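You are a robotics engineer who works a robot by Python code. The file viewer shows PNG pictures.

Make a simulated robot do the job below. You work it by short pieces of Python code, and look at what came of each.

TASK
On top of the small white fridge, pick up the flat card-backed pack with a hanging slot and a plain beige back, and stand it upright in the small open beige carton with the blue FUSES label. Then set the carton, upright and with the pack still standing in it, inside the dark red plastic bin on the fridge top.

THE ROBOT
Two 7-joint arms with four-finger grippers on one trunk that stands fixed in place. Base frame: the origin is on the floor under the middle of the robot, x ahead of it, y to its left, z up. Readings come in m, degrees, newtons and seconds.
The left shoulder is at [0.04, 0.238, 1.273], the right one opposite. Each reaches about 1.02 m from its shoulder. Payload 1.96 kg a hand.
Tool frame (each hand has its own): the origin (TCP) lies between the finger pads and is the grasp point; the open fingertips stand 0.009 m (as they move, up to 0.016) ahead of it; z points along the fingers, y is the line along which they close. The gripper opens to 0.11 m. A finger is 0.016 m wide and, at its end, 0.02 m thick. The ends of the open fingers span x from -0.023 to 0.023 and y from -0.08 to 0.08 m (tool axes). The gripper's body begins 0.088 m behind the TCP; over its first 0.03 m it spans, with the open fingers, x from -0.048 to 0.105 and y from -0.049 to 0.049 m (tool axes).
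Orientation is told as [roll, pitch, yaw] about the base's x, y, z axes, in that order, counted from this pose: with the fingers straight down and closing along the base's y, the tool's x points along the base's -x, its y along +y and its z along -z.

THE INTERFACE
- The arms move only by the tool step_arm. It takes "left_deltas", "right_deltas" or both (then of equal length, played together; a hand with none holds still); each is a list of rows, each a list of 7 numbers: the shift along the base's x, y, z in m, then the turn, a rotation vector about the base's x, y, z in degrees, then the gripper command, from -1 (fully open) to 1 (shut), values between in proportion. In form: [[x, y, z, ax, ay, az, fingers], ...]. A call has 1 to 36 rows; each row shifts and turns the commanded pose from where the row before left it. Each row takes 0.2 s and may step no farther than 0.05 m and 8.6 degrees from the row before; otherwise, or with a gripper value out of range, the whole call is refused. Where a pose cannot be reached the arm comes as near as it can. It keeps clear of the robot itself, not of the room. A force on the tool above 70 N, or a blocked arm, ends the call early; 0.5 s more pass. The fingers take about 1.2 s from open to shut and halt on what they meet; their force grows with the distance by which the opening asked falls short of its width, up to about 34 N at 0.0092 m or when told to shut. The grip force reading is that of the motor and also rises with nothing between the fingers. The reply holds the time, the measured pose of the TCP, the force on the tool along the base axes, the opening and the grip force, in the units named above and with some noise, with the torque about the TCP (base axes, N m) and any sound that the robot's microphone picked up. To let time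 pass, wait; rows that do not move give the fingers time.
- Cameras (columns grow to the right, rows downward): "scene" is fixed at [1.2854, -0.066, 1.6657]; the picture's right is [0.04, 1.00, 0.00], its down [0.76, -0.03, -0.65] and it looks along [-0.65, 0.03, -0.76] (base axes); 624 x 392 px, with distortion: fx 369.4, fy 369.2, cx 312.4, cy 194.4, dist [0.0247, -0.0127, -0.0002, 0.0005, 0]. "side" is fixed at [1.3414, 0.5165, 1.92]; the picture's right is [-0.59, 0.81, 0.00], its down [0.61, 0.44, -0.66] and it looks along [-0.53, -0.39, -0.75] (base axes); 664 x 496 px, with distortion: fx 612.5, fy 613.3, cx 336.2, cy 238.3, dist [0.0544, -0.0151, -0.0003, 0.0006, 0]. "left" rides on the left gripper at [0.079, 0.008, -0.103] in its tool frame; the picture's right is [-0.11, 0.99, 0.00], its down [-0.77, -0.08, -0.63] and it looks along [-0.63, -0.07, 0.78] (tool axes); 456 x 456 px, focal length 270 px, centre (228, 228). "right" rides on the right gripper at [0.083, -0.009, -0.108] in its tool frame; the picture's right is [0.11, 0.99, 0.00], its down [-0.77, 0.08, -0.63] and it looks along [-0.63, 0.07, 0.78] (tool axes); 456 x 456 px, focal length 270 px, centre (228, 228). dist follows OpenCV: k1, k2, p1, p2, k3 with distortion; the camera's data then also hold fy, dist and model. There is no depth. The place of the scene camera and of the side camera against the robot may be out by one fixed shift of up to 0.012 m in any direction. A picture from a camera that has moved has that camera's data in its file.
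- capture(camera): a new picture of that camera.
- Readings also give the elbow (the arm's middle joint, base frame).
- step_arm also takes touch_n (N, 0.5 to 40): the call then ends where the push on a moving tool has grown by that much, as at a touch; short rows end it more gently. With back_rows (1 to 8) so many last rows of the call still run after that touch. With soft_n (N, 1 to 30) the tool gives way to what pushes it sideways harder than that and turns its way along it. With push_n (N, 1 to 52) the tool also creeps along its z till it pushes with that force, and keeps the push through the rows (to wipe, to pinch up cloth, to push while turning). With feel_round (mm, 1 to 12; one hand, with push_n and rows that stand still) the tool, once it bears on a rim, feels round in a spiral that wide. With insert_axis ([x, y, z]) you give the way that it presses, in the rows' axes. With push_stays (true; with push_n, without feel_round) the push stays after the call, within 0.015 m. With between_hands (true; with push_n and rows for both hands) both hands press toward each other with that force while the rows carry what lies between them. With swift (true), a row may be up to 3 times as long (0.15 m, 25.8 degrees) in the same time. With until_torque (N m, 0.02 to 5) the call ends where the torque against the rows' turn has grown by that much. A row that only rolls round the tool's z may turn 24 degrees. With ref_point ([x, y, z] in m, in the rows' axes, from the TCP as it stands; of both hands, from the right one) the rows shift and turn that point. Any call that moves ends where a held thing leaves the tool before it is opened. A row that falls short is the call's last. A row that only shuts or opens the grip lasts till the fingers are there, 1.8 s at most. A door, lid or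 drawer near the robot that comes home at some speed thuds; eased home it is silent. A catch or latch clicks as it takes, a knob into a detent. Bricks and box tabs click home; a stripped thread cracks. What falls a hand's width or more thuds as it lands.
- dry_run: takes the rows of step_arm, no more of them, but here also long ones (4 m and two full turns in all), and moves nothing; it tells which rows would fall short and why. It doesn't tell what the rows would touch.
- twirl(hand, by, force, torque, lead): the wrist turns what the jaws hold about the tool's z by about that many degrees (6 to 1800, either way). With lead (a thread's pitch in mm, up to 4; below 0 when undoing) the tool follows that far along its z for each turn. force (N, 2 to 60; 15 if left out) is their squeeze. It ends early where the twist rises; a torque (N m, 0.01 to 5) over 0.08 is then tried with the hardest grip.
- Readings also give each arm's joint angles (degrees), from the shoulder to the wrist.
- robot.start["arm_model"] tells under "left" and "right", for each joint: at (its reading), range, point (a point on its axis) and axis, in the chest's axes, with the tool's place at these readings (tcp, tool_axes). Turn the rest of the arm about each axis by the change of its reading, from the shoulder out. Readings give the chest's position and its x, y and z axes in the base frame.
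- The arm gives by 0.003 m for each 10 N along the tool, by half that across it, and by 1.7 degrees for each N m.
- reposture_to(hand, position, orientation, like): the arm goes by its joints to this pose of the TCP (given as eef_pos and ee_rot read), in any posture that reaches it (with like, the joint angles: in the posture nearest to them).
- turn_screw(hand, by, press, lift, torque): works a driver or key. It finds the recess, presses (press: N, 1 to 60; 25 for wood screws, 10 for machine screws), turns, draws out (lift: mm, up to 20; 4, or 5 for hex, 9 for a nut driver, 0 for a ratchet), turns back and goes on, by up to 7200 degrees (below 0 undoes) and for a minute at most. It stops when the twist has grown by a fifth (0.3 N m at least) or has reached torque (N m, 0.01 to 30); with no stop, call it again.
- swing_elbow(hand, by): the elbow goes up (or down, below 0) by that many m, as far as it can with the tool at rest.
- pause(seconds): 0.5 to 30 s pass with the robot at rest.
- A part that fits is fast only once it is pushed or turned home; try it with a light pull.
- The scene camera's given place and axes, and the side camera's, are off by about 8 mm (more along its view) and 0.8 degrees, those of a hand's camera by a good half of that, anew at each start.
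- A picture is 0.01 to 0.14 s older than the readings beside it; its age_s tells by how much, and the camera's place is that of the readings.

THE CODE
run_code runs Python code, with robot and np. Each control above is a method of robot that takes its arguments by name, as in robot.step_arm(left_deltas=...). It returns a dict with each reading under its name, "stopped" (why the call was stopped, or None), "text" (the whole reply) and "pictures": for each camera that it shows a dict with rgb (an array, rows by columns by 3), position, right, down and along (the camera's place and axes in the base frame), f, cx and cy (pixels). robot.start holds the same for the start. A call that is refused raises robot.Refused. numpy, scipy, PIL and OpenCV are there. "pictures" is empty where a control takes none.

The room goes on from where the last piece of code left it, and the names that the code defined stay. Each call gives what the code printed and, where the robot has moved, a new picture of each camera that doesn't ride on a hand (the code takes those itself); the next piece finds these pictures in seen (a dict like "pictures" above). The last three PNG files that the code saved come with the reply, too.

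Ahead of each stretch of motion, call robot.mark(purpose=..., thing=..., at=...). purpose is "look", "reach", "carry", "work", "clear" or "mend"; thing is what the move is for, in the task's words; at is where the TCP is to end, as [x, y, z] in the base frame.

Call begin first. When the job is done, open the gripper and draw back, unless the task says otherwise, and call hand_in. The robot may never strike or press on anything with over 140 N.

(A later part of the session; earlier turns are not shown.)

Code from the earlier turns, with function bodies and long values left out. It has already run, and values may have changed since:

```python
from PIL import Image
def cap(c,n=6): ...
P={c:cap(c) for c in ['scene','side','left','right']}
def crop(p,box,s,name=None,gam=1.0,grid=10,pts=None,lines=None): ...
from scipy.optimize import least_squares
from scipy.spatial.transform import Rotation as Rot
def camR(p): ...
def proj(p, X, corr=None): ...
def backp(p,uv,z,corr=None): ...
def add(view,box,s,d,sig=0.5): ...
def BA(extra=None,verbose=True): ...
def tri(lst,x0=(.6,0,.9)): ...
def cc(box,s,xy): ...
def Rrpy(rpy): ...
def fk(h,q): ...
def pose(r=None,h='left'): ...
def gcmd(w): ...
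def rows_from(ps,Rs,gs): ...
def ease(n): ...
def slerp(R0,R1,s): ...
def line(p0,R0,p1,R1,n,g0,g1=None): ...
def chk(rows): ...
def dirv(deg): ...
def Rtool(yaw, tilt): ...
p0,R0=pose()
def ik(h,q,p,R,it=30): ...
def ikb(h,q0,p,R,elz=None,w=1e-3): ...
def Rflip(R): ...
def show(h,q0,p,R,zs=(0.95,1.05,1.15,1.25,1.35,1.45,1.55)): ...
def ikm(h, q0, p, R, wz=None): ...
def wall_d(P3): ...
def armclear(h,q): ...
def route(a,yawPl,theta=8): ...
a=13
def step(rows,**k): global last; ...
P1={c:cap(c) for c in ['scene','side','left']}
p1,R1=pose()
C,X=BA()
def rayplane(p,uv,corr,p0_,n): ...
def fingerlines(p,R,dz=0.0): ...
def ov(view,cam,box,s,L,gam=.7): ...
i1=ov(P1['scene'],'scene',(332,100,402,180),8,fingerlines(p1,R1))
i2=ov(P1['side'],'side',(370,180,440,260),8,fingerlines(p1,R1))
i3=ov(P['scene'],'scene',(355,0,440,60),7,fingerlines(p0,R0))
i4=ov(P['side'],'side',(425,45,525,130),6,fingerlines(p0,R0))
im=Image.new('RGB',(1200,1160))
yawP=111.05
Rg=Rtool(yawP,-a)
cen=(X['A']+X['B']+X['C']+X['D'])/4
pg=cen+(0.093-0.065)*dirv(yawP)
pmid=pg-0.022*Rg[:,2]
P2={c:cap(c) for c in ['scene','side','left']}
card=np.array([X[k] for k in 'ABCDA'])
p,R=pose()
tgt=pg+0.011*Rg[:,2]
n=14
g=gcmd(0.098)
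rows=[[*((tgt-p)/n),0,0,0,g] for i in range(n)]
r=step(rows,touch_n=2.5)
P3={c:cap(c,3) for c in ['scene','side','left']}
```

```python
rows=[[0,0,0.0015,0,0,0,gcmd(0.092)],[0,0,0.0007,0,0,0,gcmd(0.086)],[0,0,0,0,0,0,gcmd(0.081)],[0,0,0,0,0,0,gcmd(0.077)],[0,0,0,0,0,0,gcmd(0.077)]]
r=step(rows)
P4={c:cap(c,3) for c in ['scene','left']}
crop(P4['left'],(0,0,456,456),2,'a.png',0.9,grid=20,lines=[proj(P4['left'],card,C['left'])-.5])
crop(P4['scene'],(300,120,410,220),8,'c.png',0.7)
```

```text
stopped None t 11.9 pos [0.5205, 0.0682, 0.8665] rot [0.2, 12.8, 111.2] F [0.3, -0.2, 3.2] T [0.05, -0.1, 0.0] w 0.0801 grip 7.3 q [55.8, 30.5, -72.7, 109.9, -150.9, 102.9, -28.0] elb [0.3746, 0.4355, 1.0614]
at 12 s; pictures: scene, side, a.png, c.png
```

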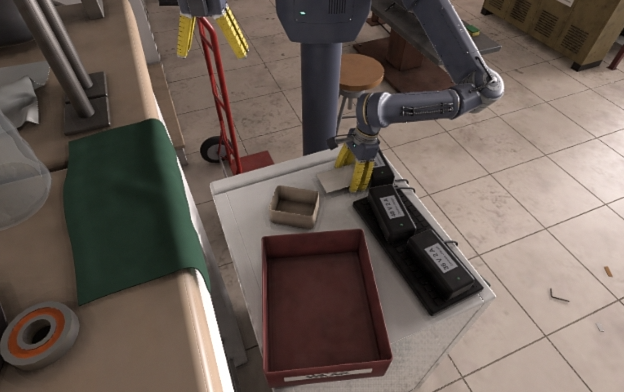

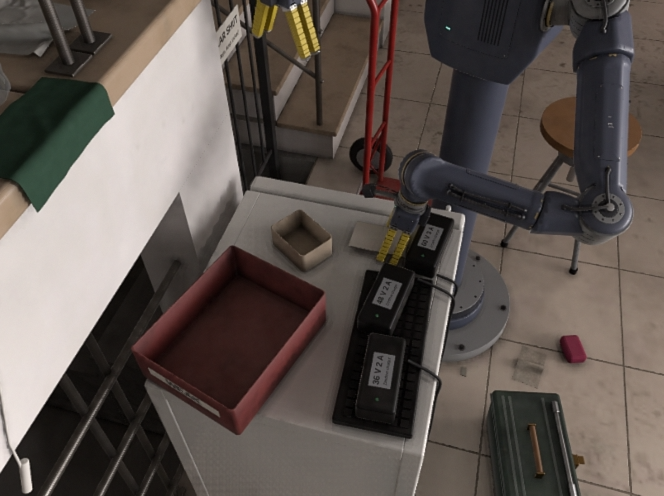

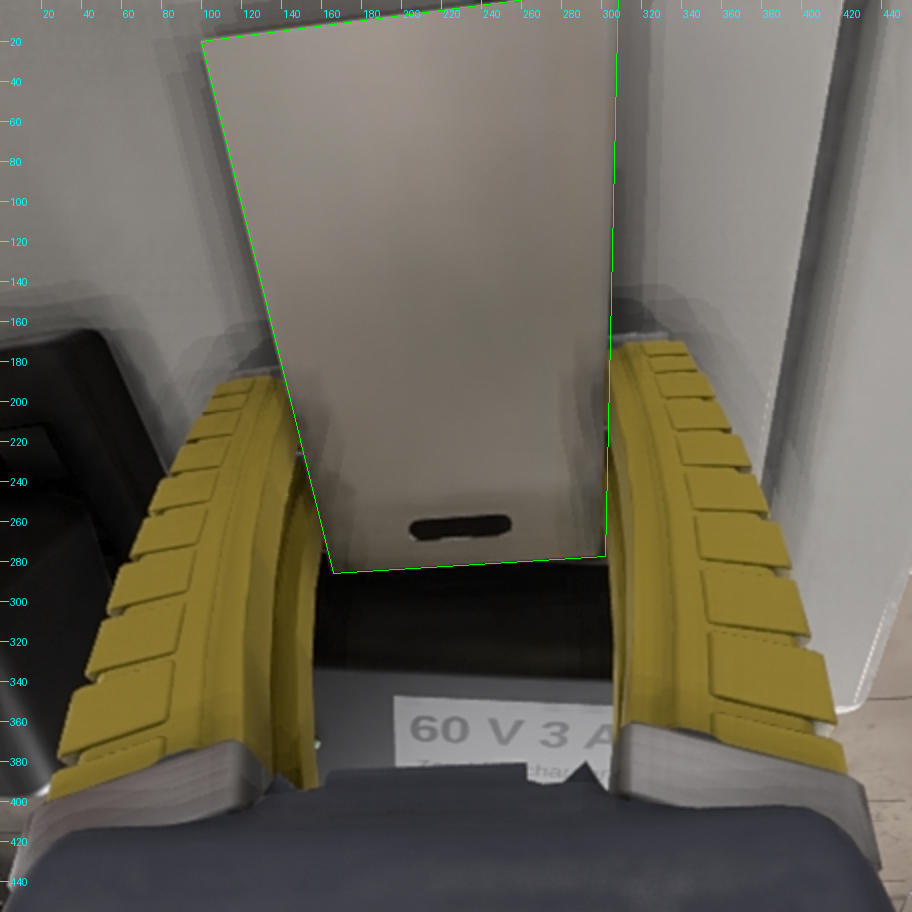

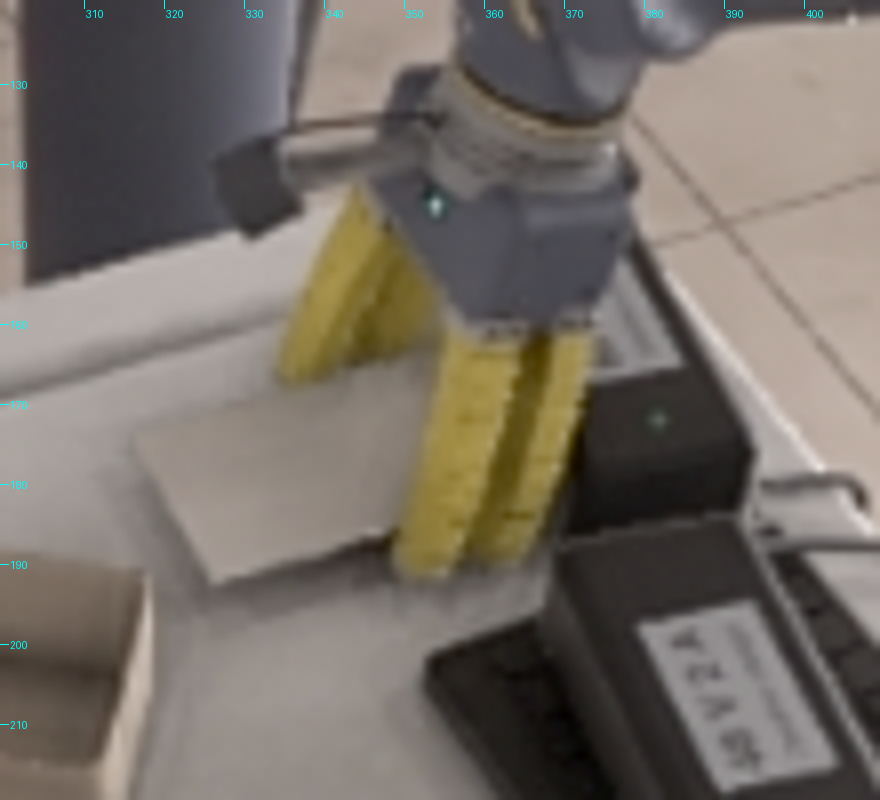

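```python
gP=gcmd(0.0735)
p,R=pose(); p4,R4=p.copy(),R.copy()
plift=p+np.array([0,0,0.075])-0.015*dirv(yawP)
robot.mark(purpose='carry',thing='flat card-backed pack',at=[float(v) for v in plift])
rows=[[0,0,0.0005,0,0,0,gP],[0,0,0,0,0,0,gP]]+line(p,R,plift,R,7,gP)
r=step(rows)
P5={c:cap(c,3) for c in ['scene','side','left','right']}
p5,R5=pose()
cardT=(card-p4)@R4   # card outline in the tool frame (fit frame)
crop(P5['left'],(0,0,456,456),2,'a.png',0.9,grid=20,lines=[proj(P5['left'],cardT@R5.T+p5,C['left'])-.5])
crop(P5['scene'],(300,100,410,200),8,'c.png',0.7)
crop(P5['side'],(325,160,455,270),8,'b.png',0.7)
```

```text
stopped stopped in row 9 (left hand): the held thing left the tool; the commanded pose is now the measured one t 15.0 pos [0.5244, 0.0566, 0.9453] rot [0.3, 13.2, 111.2] F [-0.2, -0.1, 1.0] T [-0.01, 0.0, -0.03] w 0.0745 grip 1.9 q [63.3, 29.3, -71.6, 112.8, -146.7, 109.0, -26.6] elb [0.4017, 0.4275, 1.1022]
time_s: 15.0
left_eef_pos: [0.5244, 0.0566, 0.9453]
left_ee_rot: [0.3, 13.2, 111.2]
left_force: [-0.2, -0.1, 1.0]
left_torque: [-0.01, 0.0, -0.03]
left_width: 0.0745
left_finger_force: 1.9
left_joint angles: [63.3, 29.3, -71.6, 112.8, -146.7, 109.0, -26.6]
left_elbow: [0.4017, 0.4275, 1.1022]
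right_eef_pos: [0.4504, -0.2754, 1.223]
right_ee_rot: [-0.1, 0.0, -4.4]
right_force: [0.0, 0.6, 0.2]
right_torque: [0.02, -0.03, 0.04]
right_width: 0.1101
right_finger_force: 0.1
right_joint angles: [110.1, 54.5, -85.5, 121.8, -113.4, 126.3, -150.6]
right_elbow: [0.3045, -0.5768, 1.3715]
left joints allow
at 15 s; pictures: scene, side, a.png, c.png, b.png
```

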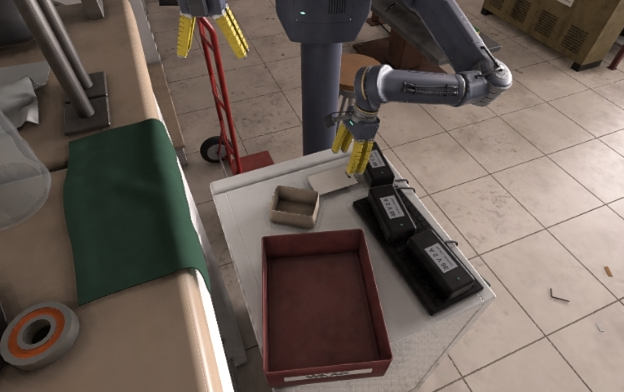

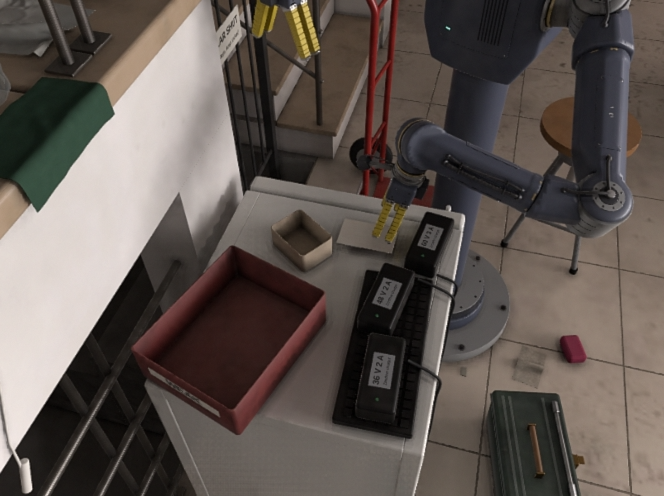

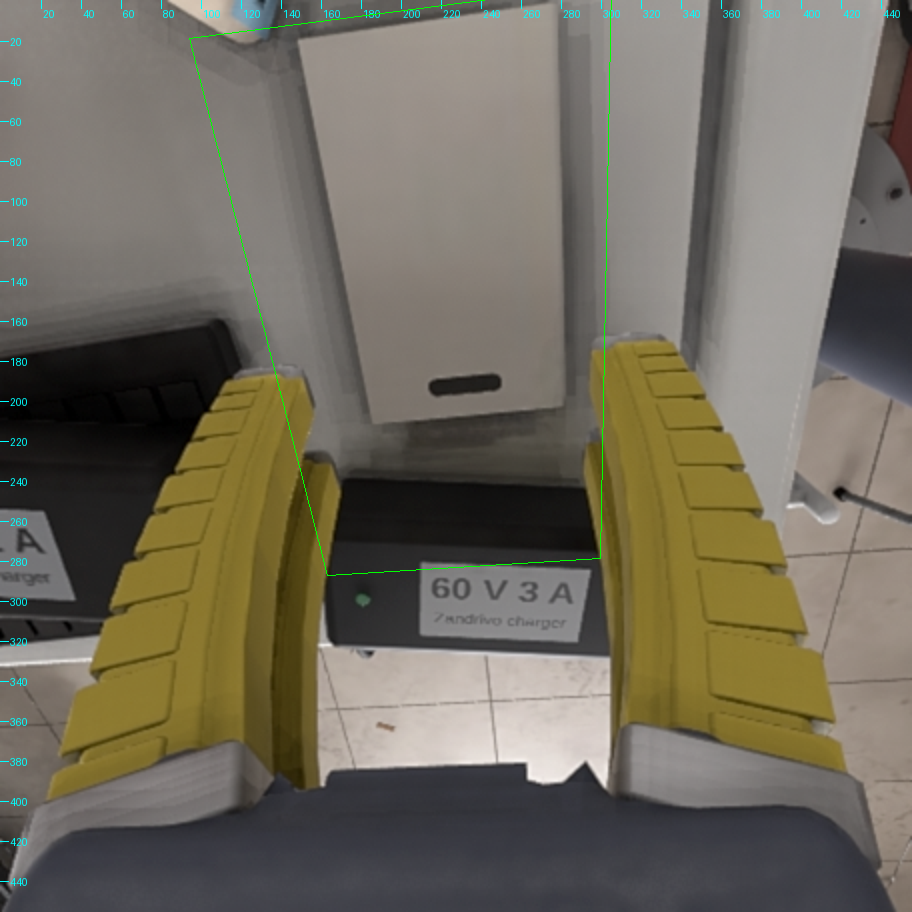

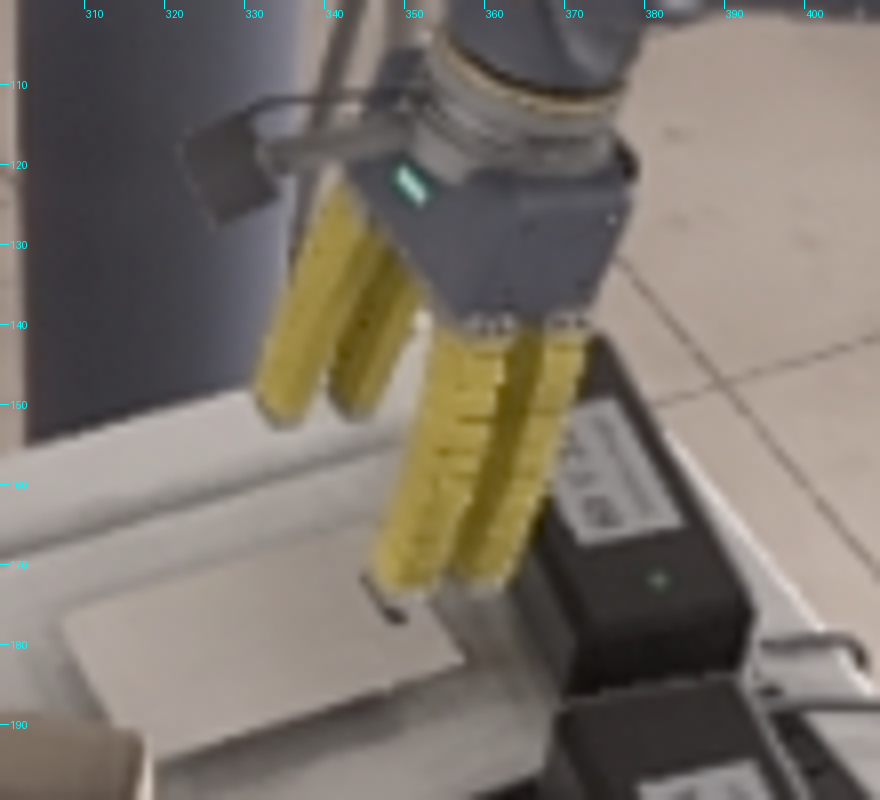

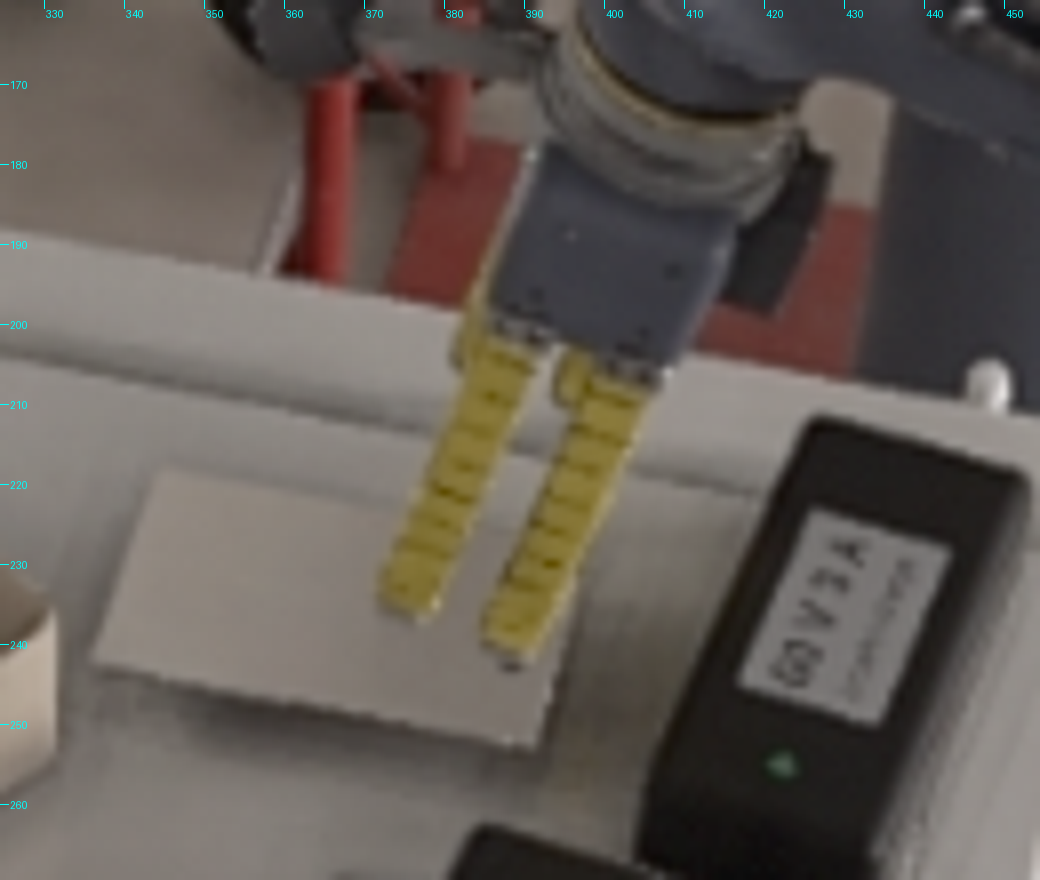

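```python
print(r['text'][600:])
def toolpt(view,p,R,uv,x=0.023): return R.T@(rayplane(view,np.array(uv,float),C['left'],p+R[:,0]*x,R[:,0])-p)
i1=crop(P5['left'],(80,160,200,400),5,None,0.7); i2=crop(P4['left'],(80,160,200,400),5,None,0.7)
im=Image.new('RGB',(1200,1200)); im.paste(i1,(0,0)); im.paste(i2,(600,0)); im.save('a.png')
i1=crop(P5['left'],(270,150,390,390),5,None,0.7); i2=crop(P4['left'],(270,150,390,390),5,None,0.7)
im=Image.new('RGB',(1200,1200)); im.paste(i1,(0,0)); im.paste(i2,(600,0)); im.save('b.png')
crop(P5['right'],(270,60,456,245),6,'c.png',0.8)
for k,uv in dict(B=(298,40),A=(553,4),C=(373,423),D=(564,407),slot=(465,385)).items(): print(k,backp(P5['left'],np.array(uv)/2,0.8635,C['left']),X[k])
```

```text
a turn about the tool's z of: [170.0, -210.0]
chest position: [-0.0005, 0.001, 1.2729]
chest axes: [[1.0, 0.0, 0.0], [0.0, 1.0, 0.0], [0.0, 0.0, 1.0]]
stopped in row 9 (left hand): the held thing left the tool; the commanded pose is now the measured one
B [ 0.5999 -0.0294  0.8635] [ 0.592  -0.0022  0.8636]
A [ 0.5266 -0.0582  0.8635] [ 0.5175 -0.031   0.8629]
C [0.5519 0.0907 0.8635] [0.5457 0.1188 0.8634]
D [0.4784 0.0626 0.8635] [0.4708 0.0898 0.8641]
slot [0.5196 0.0645 0.8635] [0.5122 0.0917 0.8642]
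at 15 s; pictures: a.png, b.png, c.png
```

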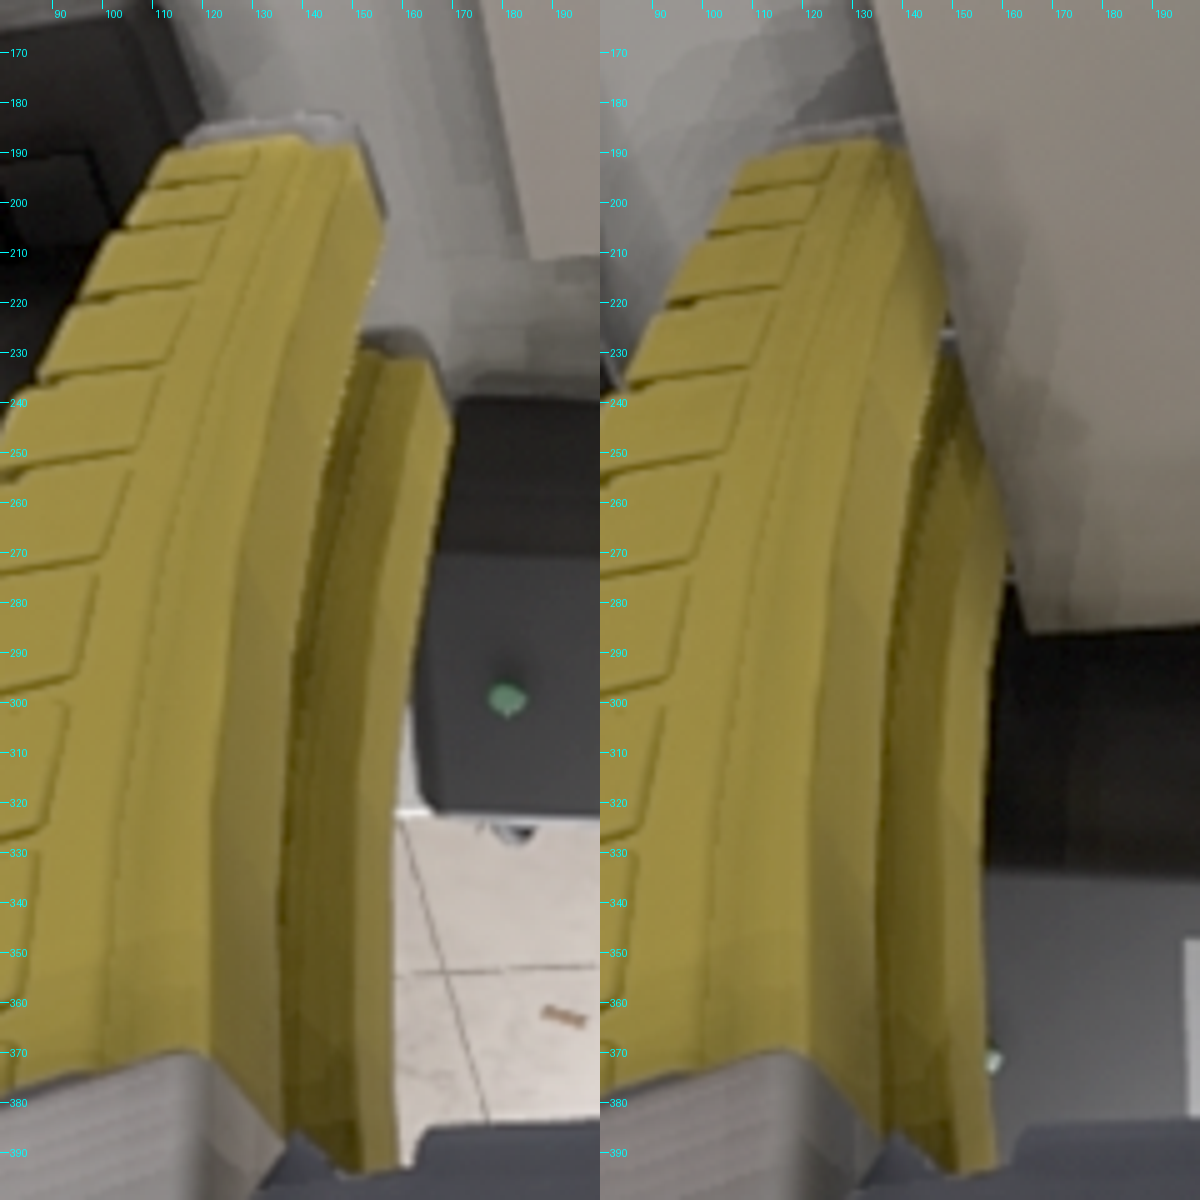

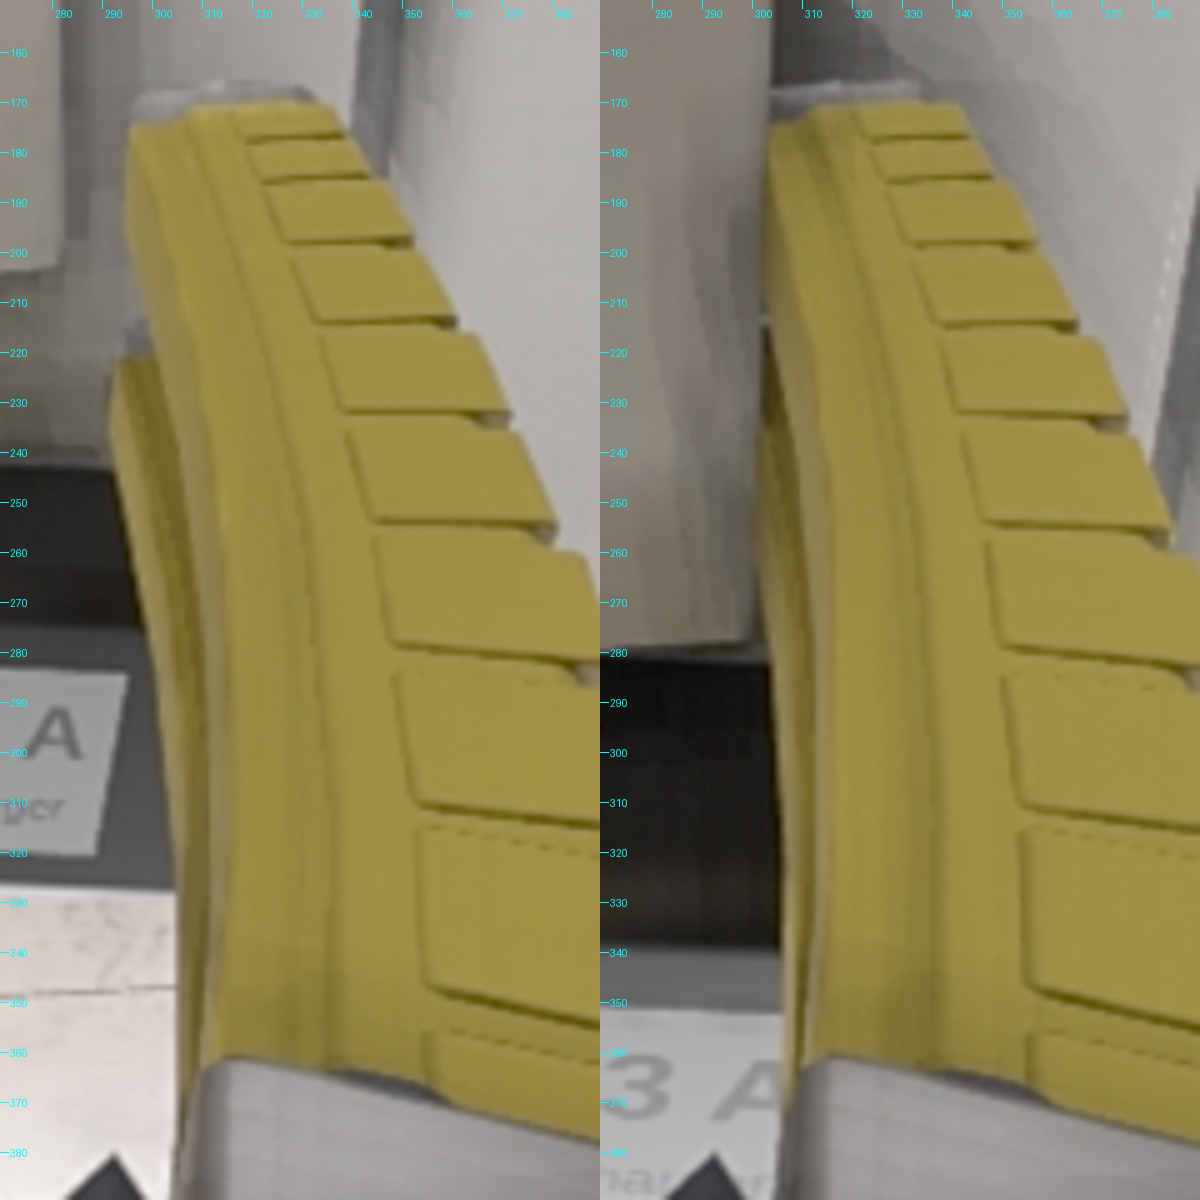

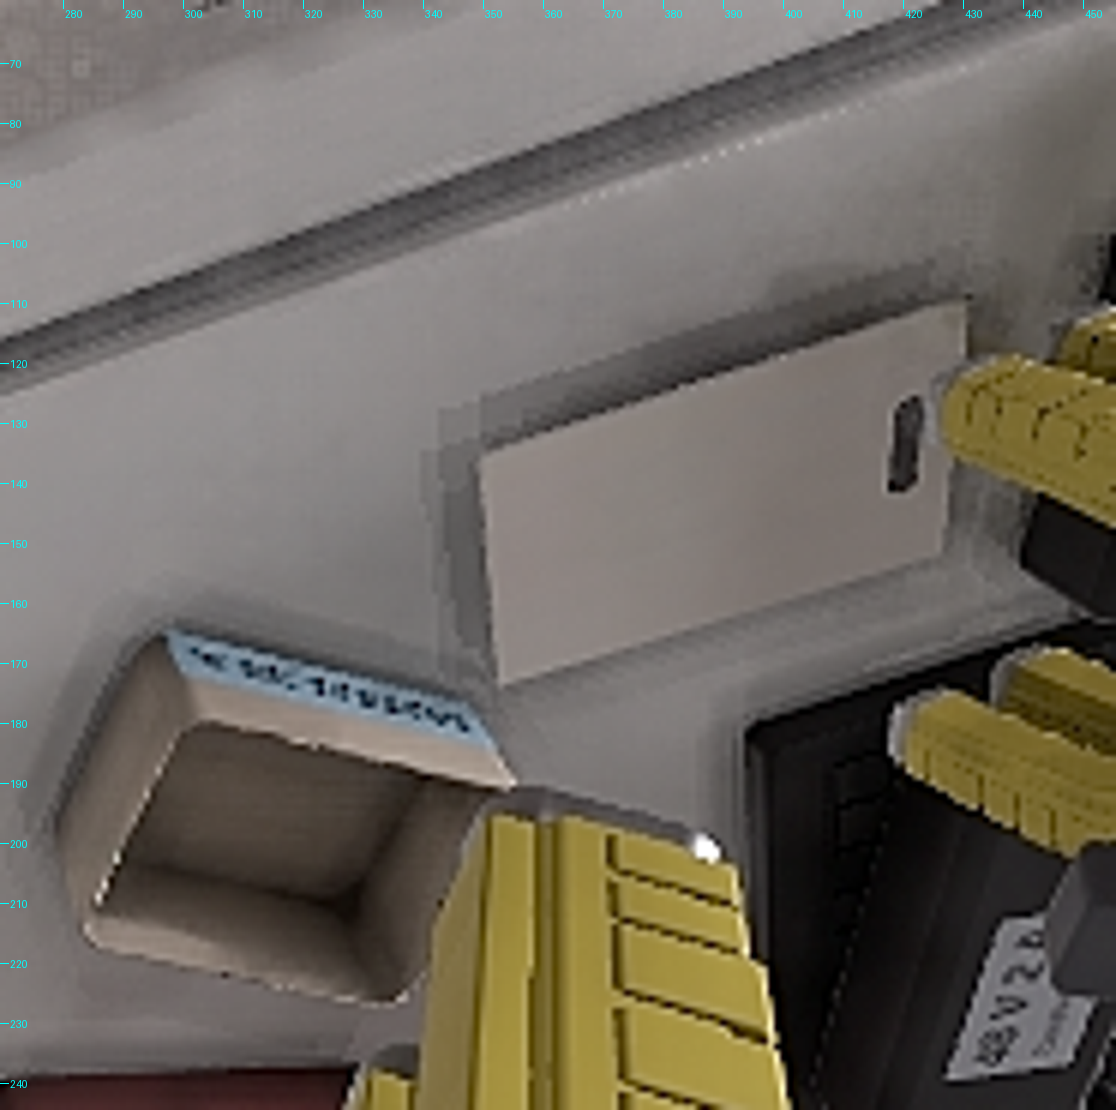

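```python
for xy in [(358,150),(335,200),(305,280),(275,370),(243,530),(215,780),(213,1040),(310,113),(165,155)]:
    print('L',xy,toolpt(P5['left'],p5,R5,cc((80,160),5,xy)))
for xy in [(135,127),(155,200),(190,330),(215,480),(228,650),(225,1000),(230,81),(335,105)]:
    print('R',xy,toolpt(P5['left'],p5,R5,cc((270,150),5,xy)))
print(cardT)
for xy in [(432,365),(410,420),(375,560),(360,700)]:
    print('L2',xy,toolpt(P5['left'],p5,R5,cc((80,160),5,xy),-0.007))
for xy in [(385,215),(452,428)]:
    print('L3',xy,toolpt(P5['left'],p5,R5,cc((80,160),5,xy),0.007 if xy[0]<400 else -0.023))
```

```text
L (358, 150) [ 0.023  -0.0339  0.0045]
L (335, 200) [ 0.023  -0.0341 -0.0042]
L (305, 280) [ 0.023  -0.0337 -0.0164]
L (275, 370) [ 0.023  -0.0331 -0.0281]
L (243, 530) [ 0.023  -0.0306 -0.0451]
L (215, 780) [ 0.023  -0.0265 -0.0644]
L (213, 1040) [ 0.023  -0.0222 -0.0787]
L (310, 113) [ 0.023  -0.0408  0.0129]
L (165, 155) [ 0.023 -0.054  0.007]
R (135, 127) [0.023  0.0354 0.0057]
R (155, 200) [ 0.023   0.0346 -0.0072]
R (190, 330) [ 0.023   0.0334 -0.0258]
R (215, 480) [ 0.023   0.0314 -0.0421]
R (228, 650) [ 0.023   0.0288 -0.0562]
R (225, 1000) [ 0.023   0.0236 -0.0767]
R (230, 81) [0.023  0.046  0.0129]
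R (335, 105) [0.023  0.0539 0.0063]
[[ 0.0883  0.0385  0.0238]
 [ 0.0886 -0.0413  0.023 ]
 [-0.0378 -0.0418 -0.0056]
 [-0.0377  0.0385 -0.006 ]
 [ 0.0883  0.0385  0.0238]]
L2 (432, 365) [-0.007  -0.0349  0.0079]
L2 (410, 420) [-0.007  -0.0356 -0.0012]
L2 (375, 560) [-0.007  -0.0352 -0.0209]
L2 (360, 700) [-0.007  -0.033  -0.0371]
L3 (385, 215) [ 0.007  -0.0385  0.0177]
L3 (452, 428) [-0.023  -0.0377  0.0149]
at 15 s; pictures: none, as the robot has not moved
```

```python
K={k:backp(P5['left'],np.array(uv)/2,0.8635,C['left']) for k,uv in dict(B=(298,40),A=(553,4),C=(373,423),D=(564,407)).items()}
u=(K['C']+K['D']-K['A']-K['B']); yawP=np.degrees(np.arctan2(u[1],u[0])); cen=sum(K.values())/4
card=np.array([K[k] for k in 'ABCDA'])
a=3; Rg=Rtool(yawP,-a)
pg=cen+(0.086-0.065)*dirv(yawP); pg[2]=0.8640
print(yawP,pg)
p,R=pose()
pm=pg+[0,0,0.03]; g=gcmd(0.098)
s1=ease(12); 
ps=[p+np.r_[(pg-p)[:2]*min(1,k/0.62),(pg-p)[2]*k] for k in s1]
Rs=[slerp(R,Rg,min(1,k/0.62)) for k in s1]
rows=rows_from(ps,Rs,[g]*13); print(chk(rows))
robot.mark(purpose='mend',thing='flat card-backed pack',at=[float(v) for v in pg])
r=step(rows)
P6={c:cap(c,3) for c in ['scene','left']}
crop(P6['left'],(0,0,456,456),2,'a.png',0.9,grid=20,lines=[proj(P6['left'],card,C['left'])-.5])
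crop(P6['scene'],(295,120,405,220),8,'c.png',0.7)
p,R=pose(); print((card-p)@R)
```

```text
111.77294444170501 [0.5314 0.0359 0.864 ]
(12, np.float64(0.0115), np.float64(2.13))
stopped None t 17.8 pos [0.5309, 0.0359, 0.8638] rot [-0.1, 3.0, 111.9] F [-0.1, 0.3, -0.1] T [0.01, -0.01, 0.01] w 0.0988 grip 1.1 q [66.4, 22.3, -85.8, 101.5, -146.1, 104.9, -22.7] elb [0.4274, 0.3768, 1.1052]
[[ 0.0856  0.0391  0.0047]
 [ 0.0862 -0.0396  0.0049]
 [-0.0429 -0.0399 -0.0019]
 [-0.0443  0.0388 -0.0021]
 [ 0.0856  0.0391  0.0047]]
at 18 s; pictures: scene, side, a.png, c.png
```

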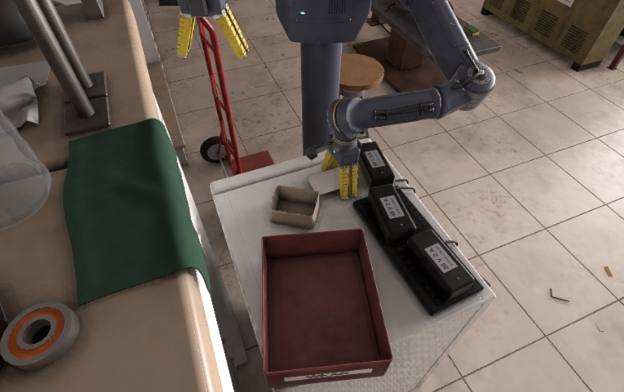

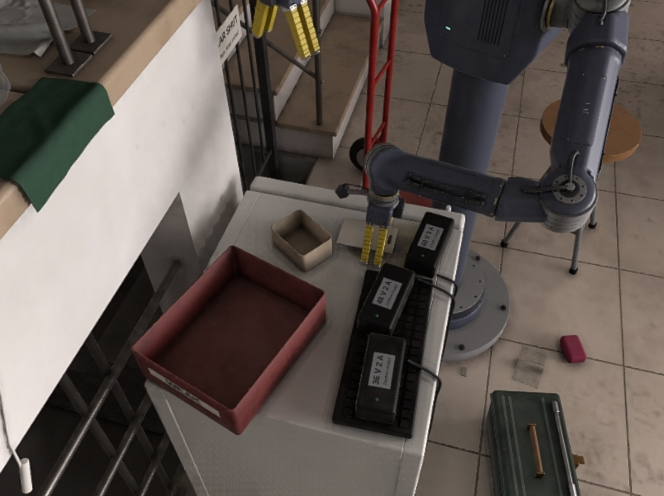

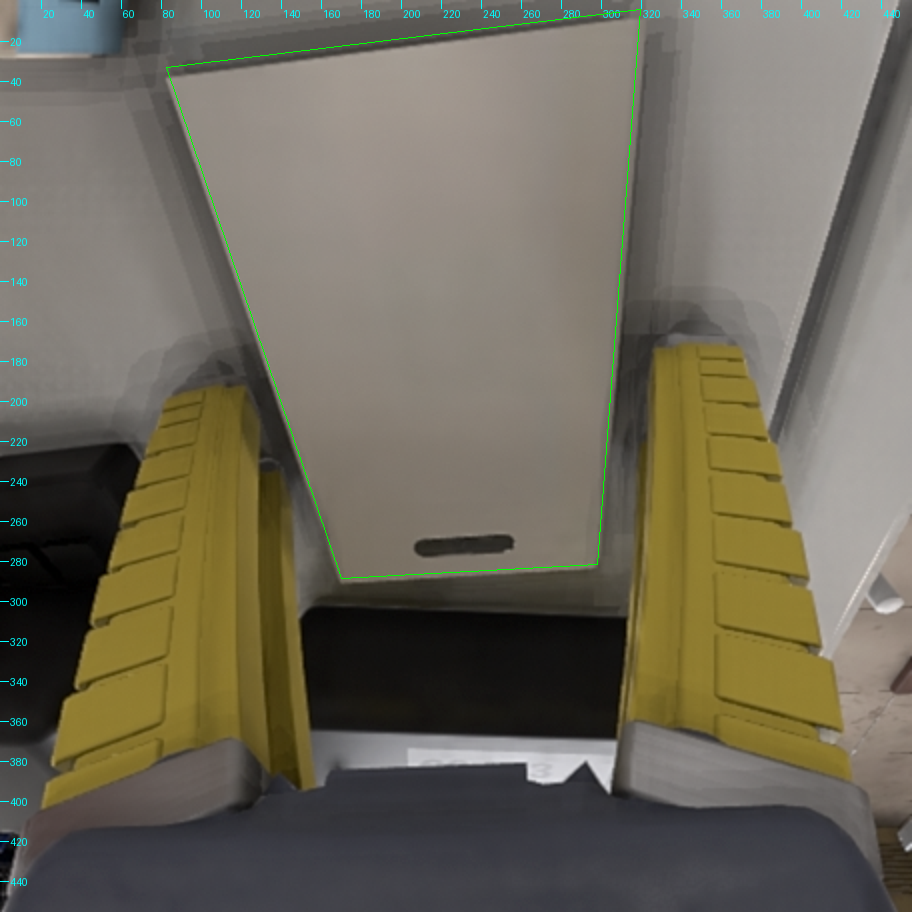

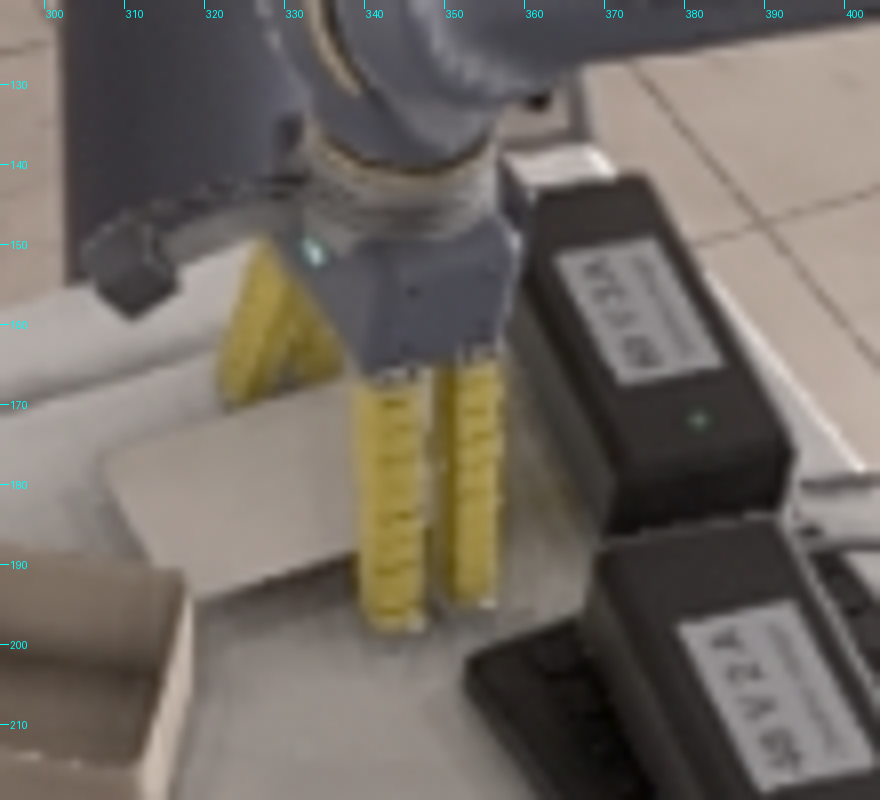

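```python
gP=gcmd(0.0755)
rows=[[0,0,0,0,0,0,gcmd(w)] for w in (0.09,0.083,0.079,0.0755,0.0755)]
r=step(rows)
p7,R7=pose(); P7={'left':cap('left',3)}
robot.mark(purpose='carry',thing='flat card-backed pack',at=[float(v) for v in p7+[0,0,.015]])
r=step(line(p7,R7,p7+[0,0,0.015],R7,4,gP))
P8={c:cap(c,3) for c in ['scene','left']}
im=Image.new('RGB',(1824,912)); im.paste(crop(P7['left'],(0,0,456,456),2,None,0.9,grid=20),(0,0)); im.paste(crop(P8['left'],(0,0,456,456),2,None,0.9,grid=20),(912,0)); im.save('a.png')
crop(P8['scene'],(295,120,405,220),8,'c.png',0.7)
```

```text
stopped None t 20.4 pos [0.5323, 0.035, 0.8644] rot [0.0, 2.5, 112.1] F [-0.2, 0.6, 4.4] T [0.04, 0.08, 0.03] w 0.0804 grip 14.2 q [66.7, 22.2, -85.7, 101.1, -145.7, 105.3, -22.9] elb [0.427, 0.3759, 1.1081]
stopped None t 21.6 pos [0.5326, 0.0353, 0.879] rot [0.0, 2.6, 112.0] F [0.2, -0.1, 0.0] T [0.02, 0.02, 0.01] w 0.0809 grip 13.8 q [67.9, 22.3, -85.5, 102.0, -144.9, 106.2, -22.8] elb [0.4308, 0.3732, 1.1174]
at 22 s; pictures: scene, side, a.png, c.png
```

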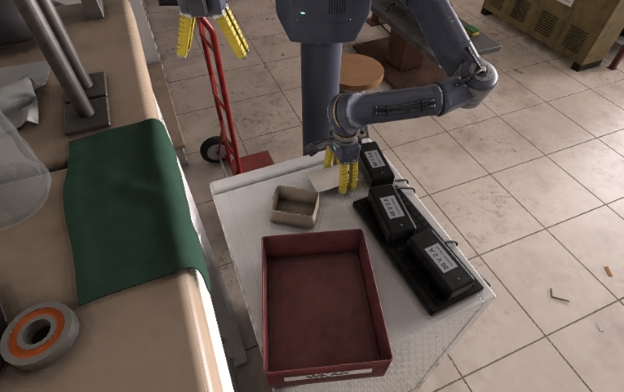

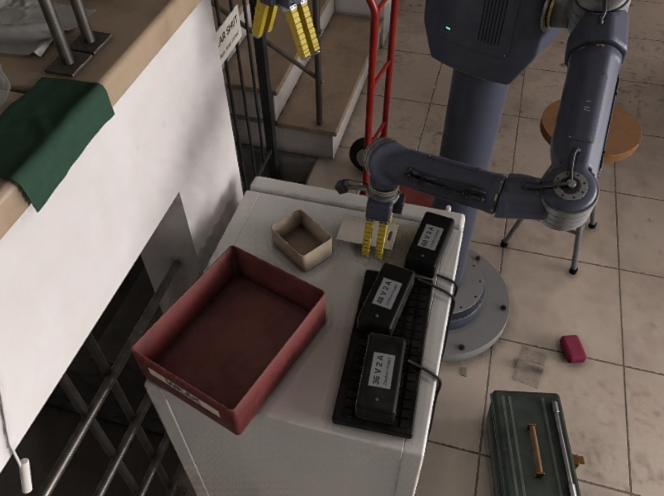

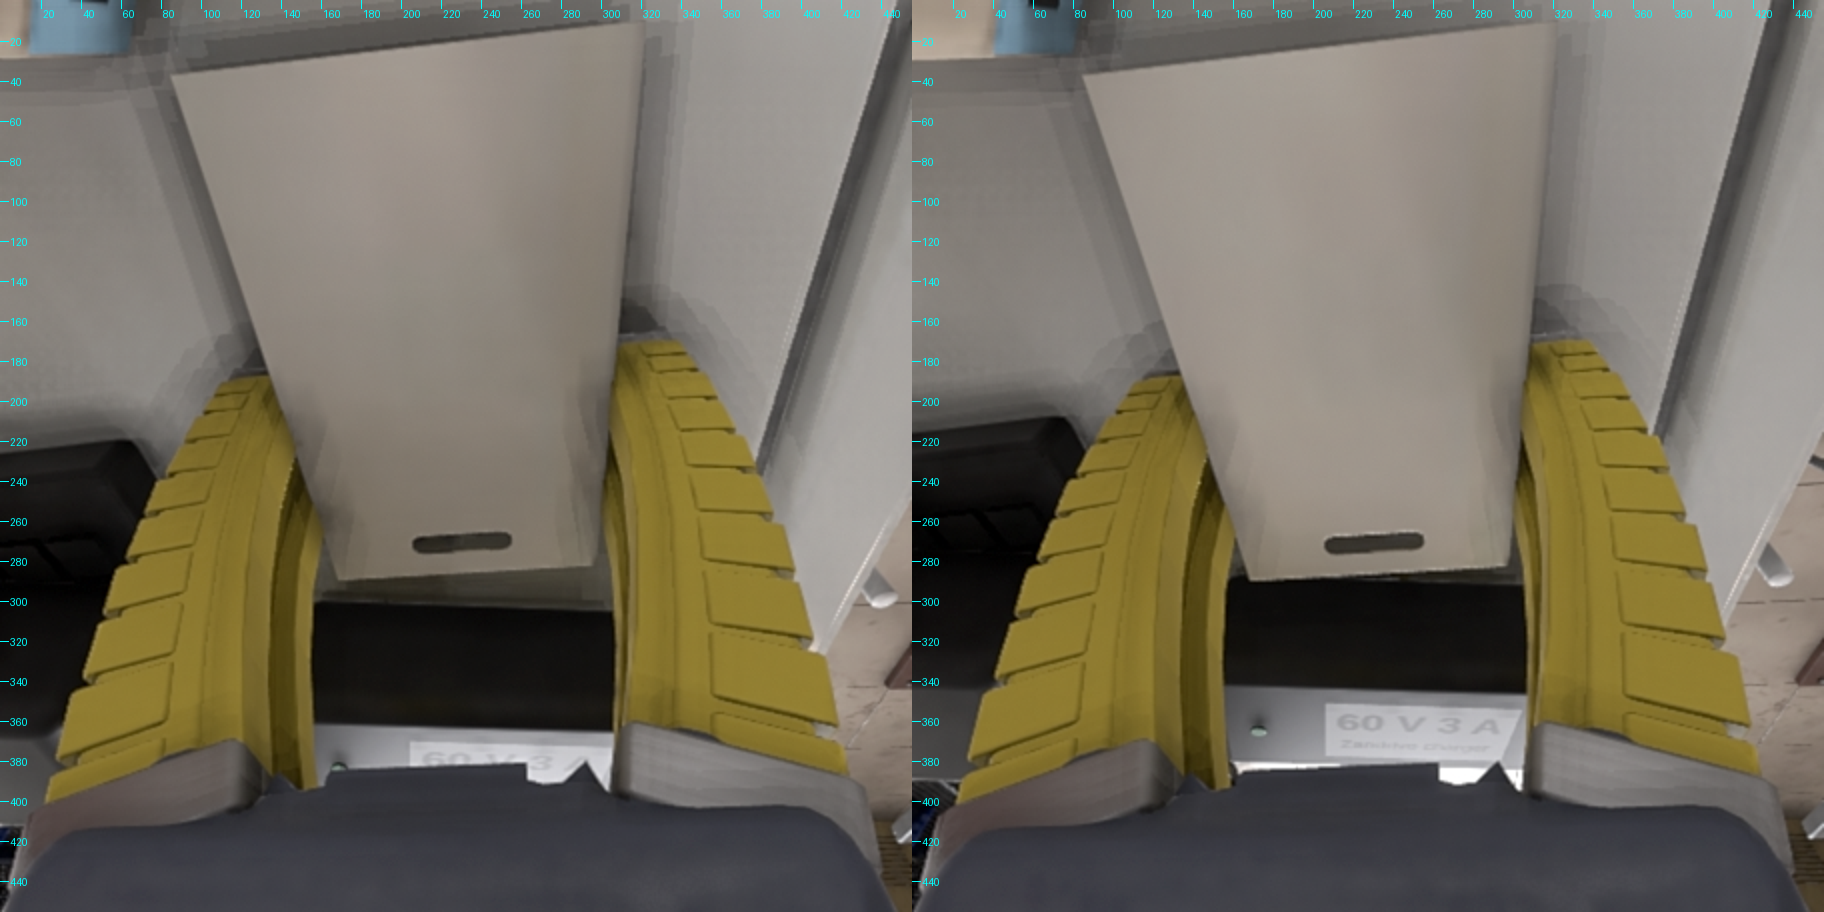

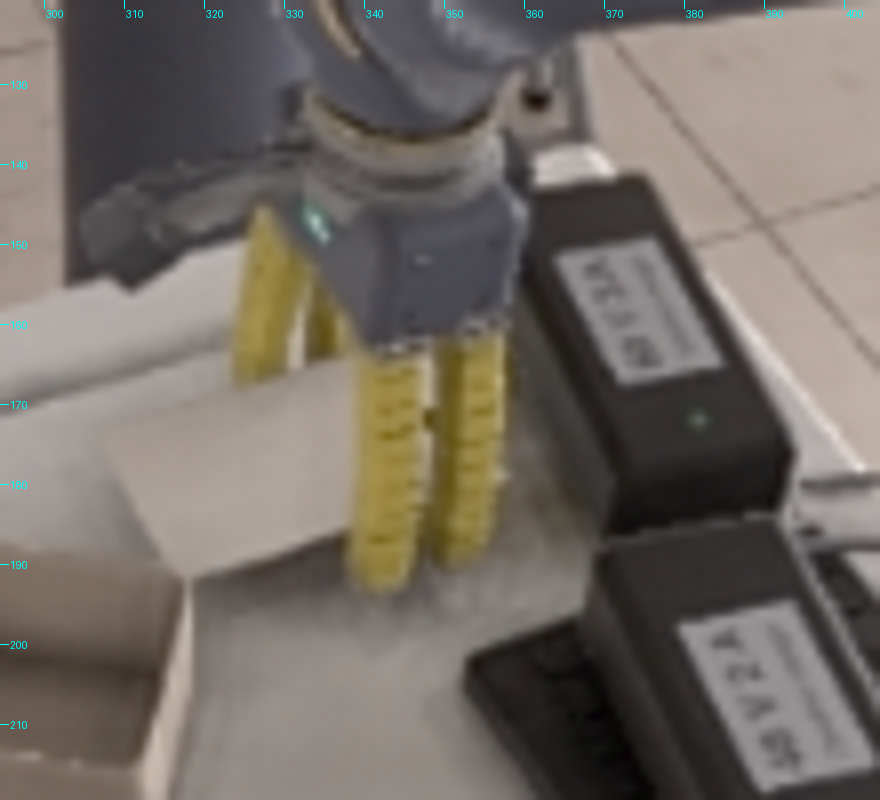

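```python
p8,R8=pose()
W,Lc=0.080,0.1295
model={'A':(0,.04,0),'B':(0,-.04,0),'C':(-Lc,-.04,0),'D':(-Lc,.04,0)}  # pack frame: x toward bottom, origin mid bottom edge, z toward blister
def packpose(view,p,R,uvs):
    f=lambda x:np.concatenate([proj(view,p+R@(x[:3]+Rot.from_rotvec(x[3:]).apply(model[k])),C['left'])[0]-np.array(v) for k,v in uvs.items()])
    s=least_squares(f,[.085,0,.004,0,0,0]); return s.x[:3],Rot.from_rotvec(s.x[3:]).as_matrix(),np.abs(s.fun).max()
tP,RP,e=packpose(P8['left'],p8,R8,dict(B=(85.5,37.5),A=(321.5,11),C=(169,290),D=(297.5,283)))
print(tP,np.degrees(Rot.from_matrix(RP).as_rotvec()),e)
from scipy.interpolate import PchipInterpolator
def path_rows(wp,g,vmax=0.03,wmax=7.0,ramp=4,nmax=36,p_start=None,R_start=None):
    # wp: rows of x,y,z,yaw,tilt ; smooth path through them, eased at both ends
    wp=np.array(wp,float); d=np.diff(wp,axis=0)
    seg=np.maximum(np.linalg.norm(d[:,:3],axis=1)/vmax,np.linalg.norm(d[:,3:5],axis=1)/wmax)
    t=np.r_[0,np.cumsum(seg)]; F=PchipInterpolator(t,wp,axis=0)
    tt=np.linspace(0,t[-1],400); Q=F(tt); dq=np.diff(Q,axis=0)
    c=np.r_[0,np.cumsum(np.hypot(np.linalg.norm(dq[:,:3],axis=1)/vmax,np.linalg.norm(dq[:,3:5],axis=1)/wmax)+1e-9)]
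    n=min(nmax,int(np.ceil(c[-1]+ramp)))
    k=np.arange(n)+.5; v=np.minimum(1,np.minimum(k,n-k)/ramp); v=np.sin(v*np.pi/2)**2*.5+v*.5
    s=np.r_[0,np.cumsum(v)]/v.sum()*c[-1]
    Q=F(np.interp(s,c,tt))
    ps=[q[:3] for q in Q]; Rs=[Rtool(q[3],q[4]) for q in Q]
    if R_start is not None: Rs[0]=R_start
    gs=[g]*len(Q) if np.isscalar(g) else list(np.interp(np.interp(s,c,tt),t,g))
    return rows_from(ps,Rs,gs),Q
cc_=(X['cNM']+X['cNP']+X['cFM']+X['cFP'])/4
yawC=np.degrees(np.arctan2(*((X['cFM']+X['cFP']-X['cNM']-X['cNP'])[[1,0]]))); print('carton',cc_,yawC)
ex,ey=dirv(yawC),dirv(yawC+90)
for yawPl,tl in [(-57,78),(-57,75),(-62,78),(-52,78)]:
    bot=cc_+ex*0.001-ey*0.0135; bot[2]=0.848
    Rp=Rtool(yawPl,tl); ppl=bot-Rp@tP
    wp=[[*p8,112,-2.6],[p8[0],p8[1],0.945,108,-2],[.555,.0,1.0,62,0],[.60,-.055,1.025,0,18],[.635,-.095,1.025,-42,46],[ppl[0],ppl[1],1.015,yawPl,tl]]
    rows,Q=path_rows(wp,gP,wmax=7.2,R_start=R8)
    co=[*Q[::3],Q[-1],[*ppl,yawPl,tl]]
    print(yawPl,tl,chk(rows),ppl,robot.dry_run(left_deltas=rows_from([np.array(q[:3]) for q in co],[Rtool(q[3],q[4]) for q in co],[gP]*len(co)))['text'])
    print(' cam corner',ppl+Rp@[.105,0,-.1],ppl+Rp@[.08,0,-.088], ikm('left',[62,24,-85,93,-154,25,-152],ppl,Rp)[0].round(0))
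```

```text
[ 0.0837 -0.      0.0059] [-0.2237 -3.0614  0.7083] 0.6394408258976227
carton [ 0.6486 -0.093   0.9029] -12.283555496359156
-57 78 (35, np.float64(0.0262), np.float64(7.03)) [ 0.6531 -0.1162  0.9311] every row is in reach
 cam corner [ 0.5879 -0.0159  0.8492] [ 0.5971 -0.0301  0.8711] [  47.   21.  -71.   92. -159.   18. -159.]
-57 75 (35, np.float64(0.0259), np.float64(6.89)) [ 0.6554 -0.1198  0.9304] every row is in reach
 cam corner [ 0.588  -0.016   0.8548] [ 0.5978 -0.0312  0.8759] [  49.   21.  -73.   92. -159.   21. -158.]
-62 78 (36, np.float64(0.0257), np.float64(6.9)) [ 0.6522 -0.1167  0.9311] every row is in reach
 cam corner [ 0.596  -0.0111  0.8492] [ 0.604  -0.026   0.8711] [  53.   22.  -80.   90. -151.    9. -156.]
-52 78 (35, np.float64(0.026), np.float64(6.97)) [ 0.6539 -0.1156  0.9311] left hand would fall short: row 11 (row 11: joint 5 at its end (1 is at the shoulder); short by 0.014 m and 17.0 degrees; another posture of the arm reaches the last pose)
 cam corner [ 0.5802 -0.0213  0.8492] [ 0.5907 -0.0347  0.8711] [  39.   17.  -61.   94. -164.   26. -167.]
at 22 s; pictures: scene, side
```

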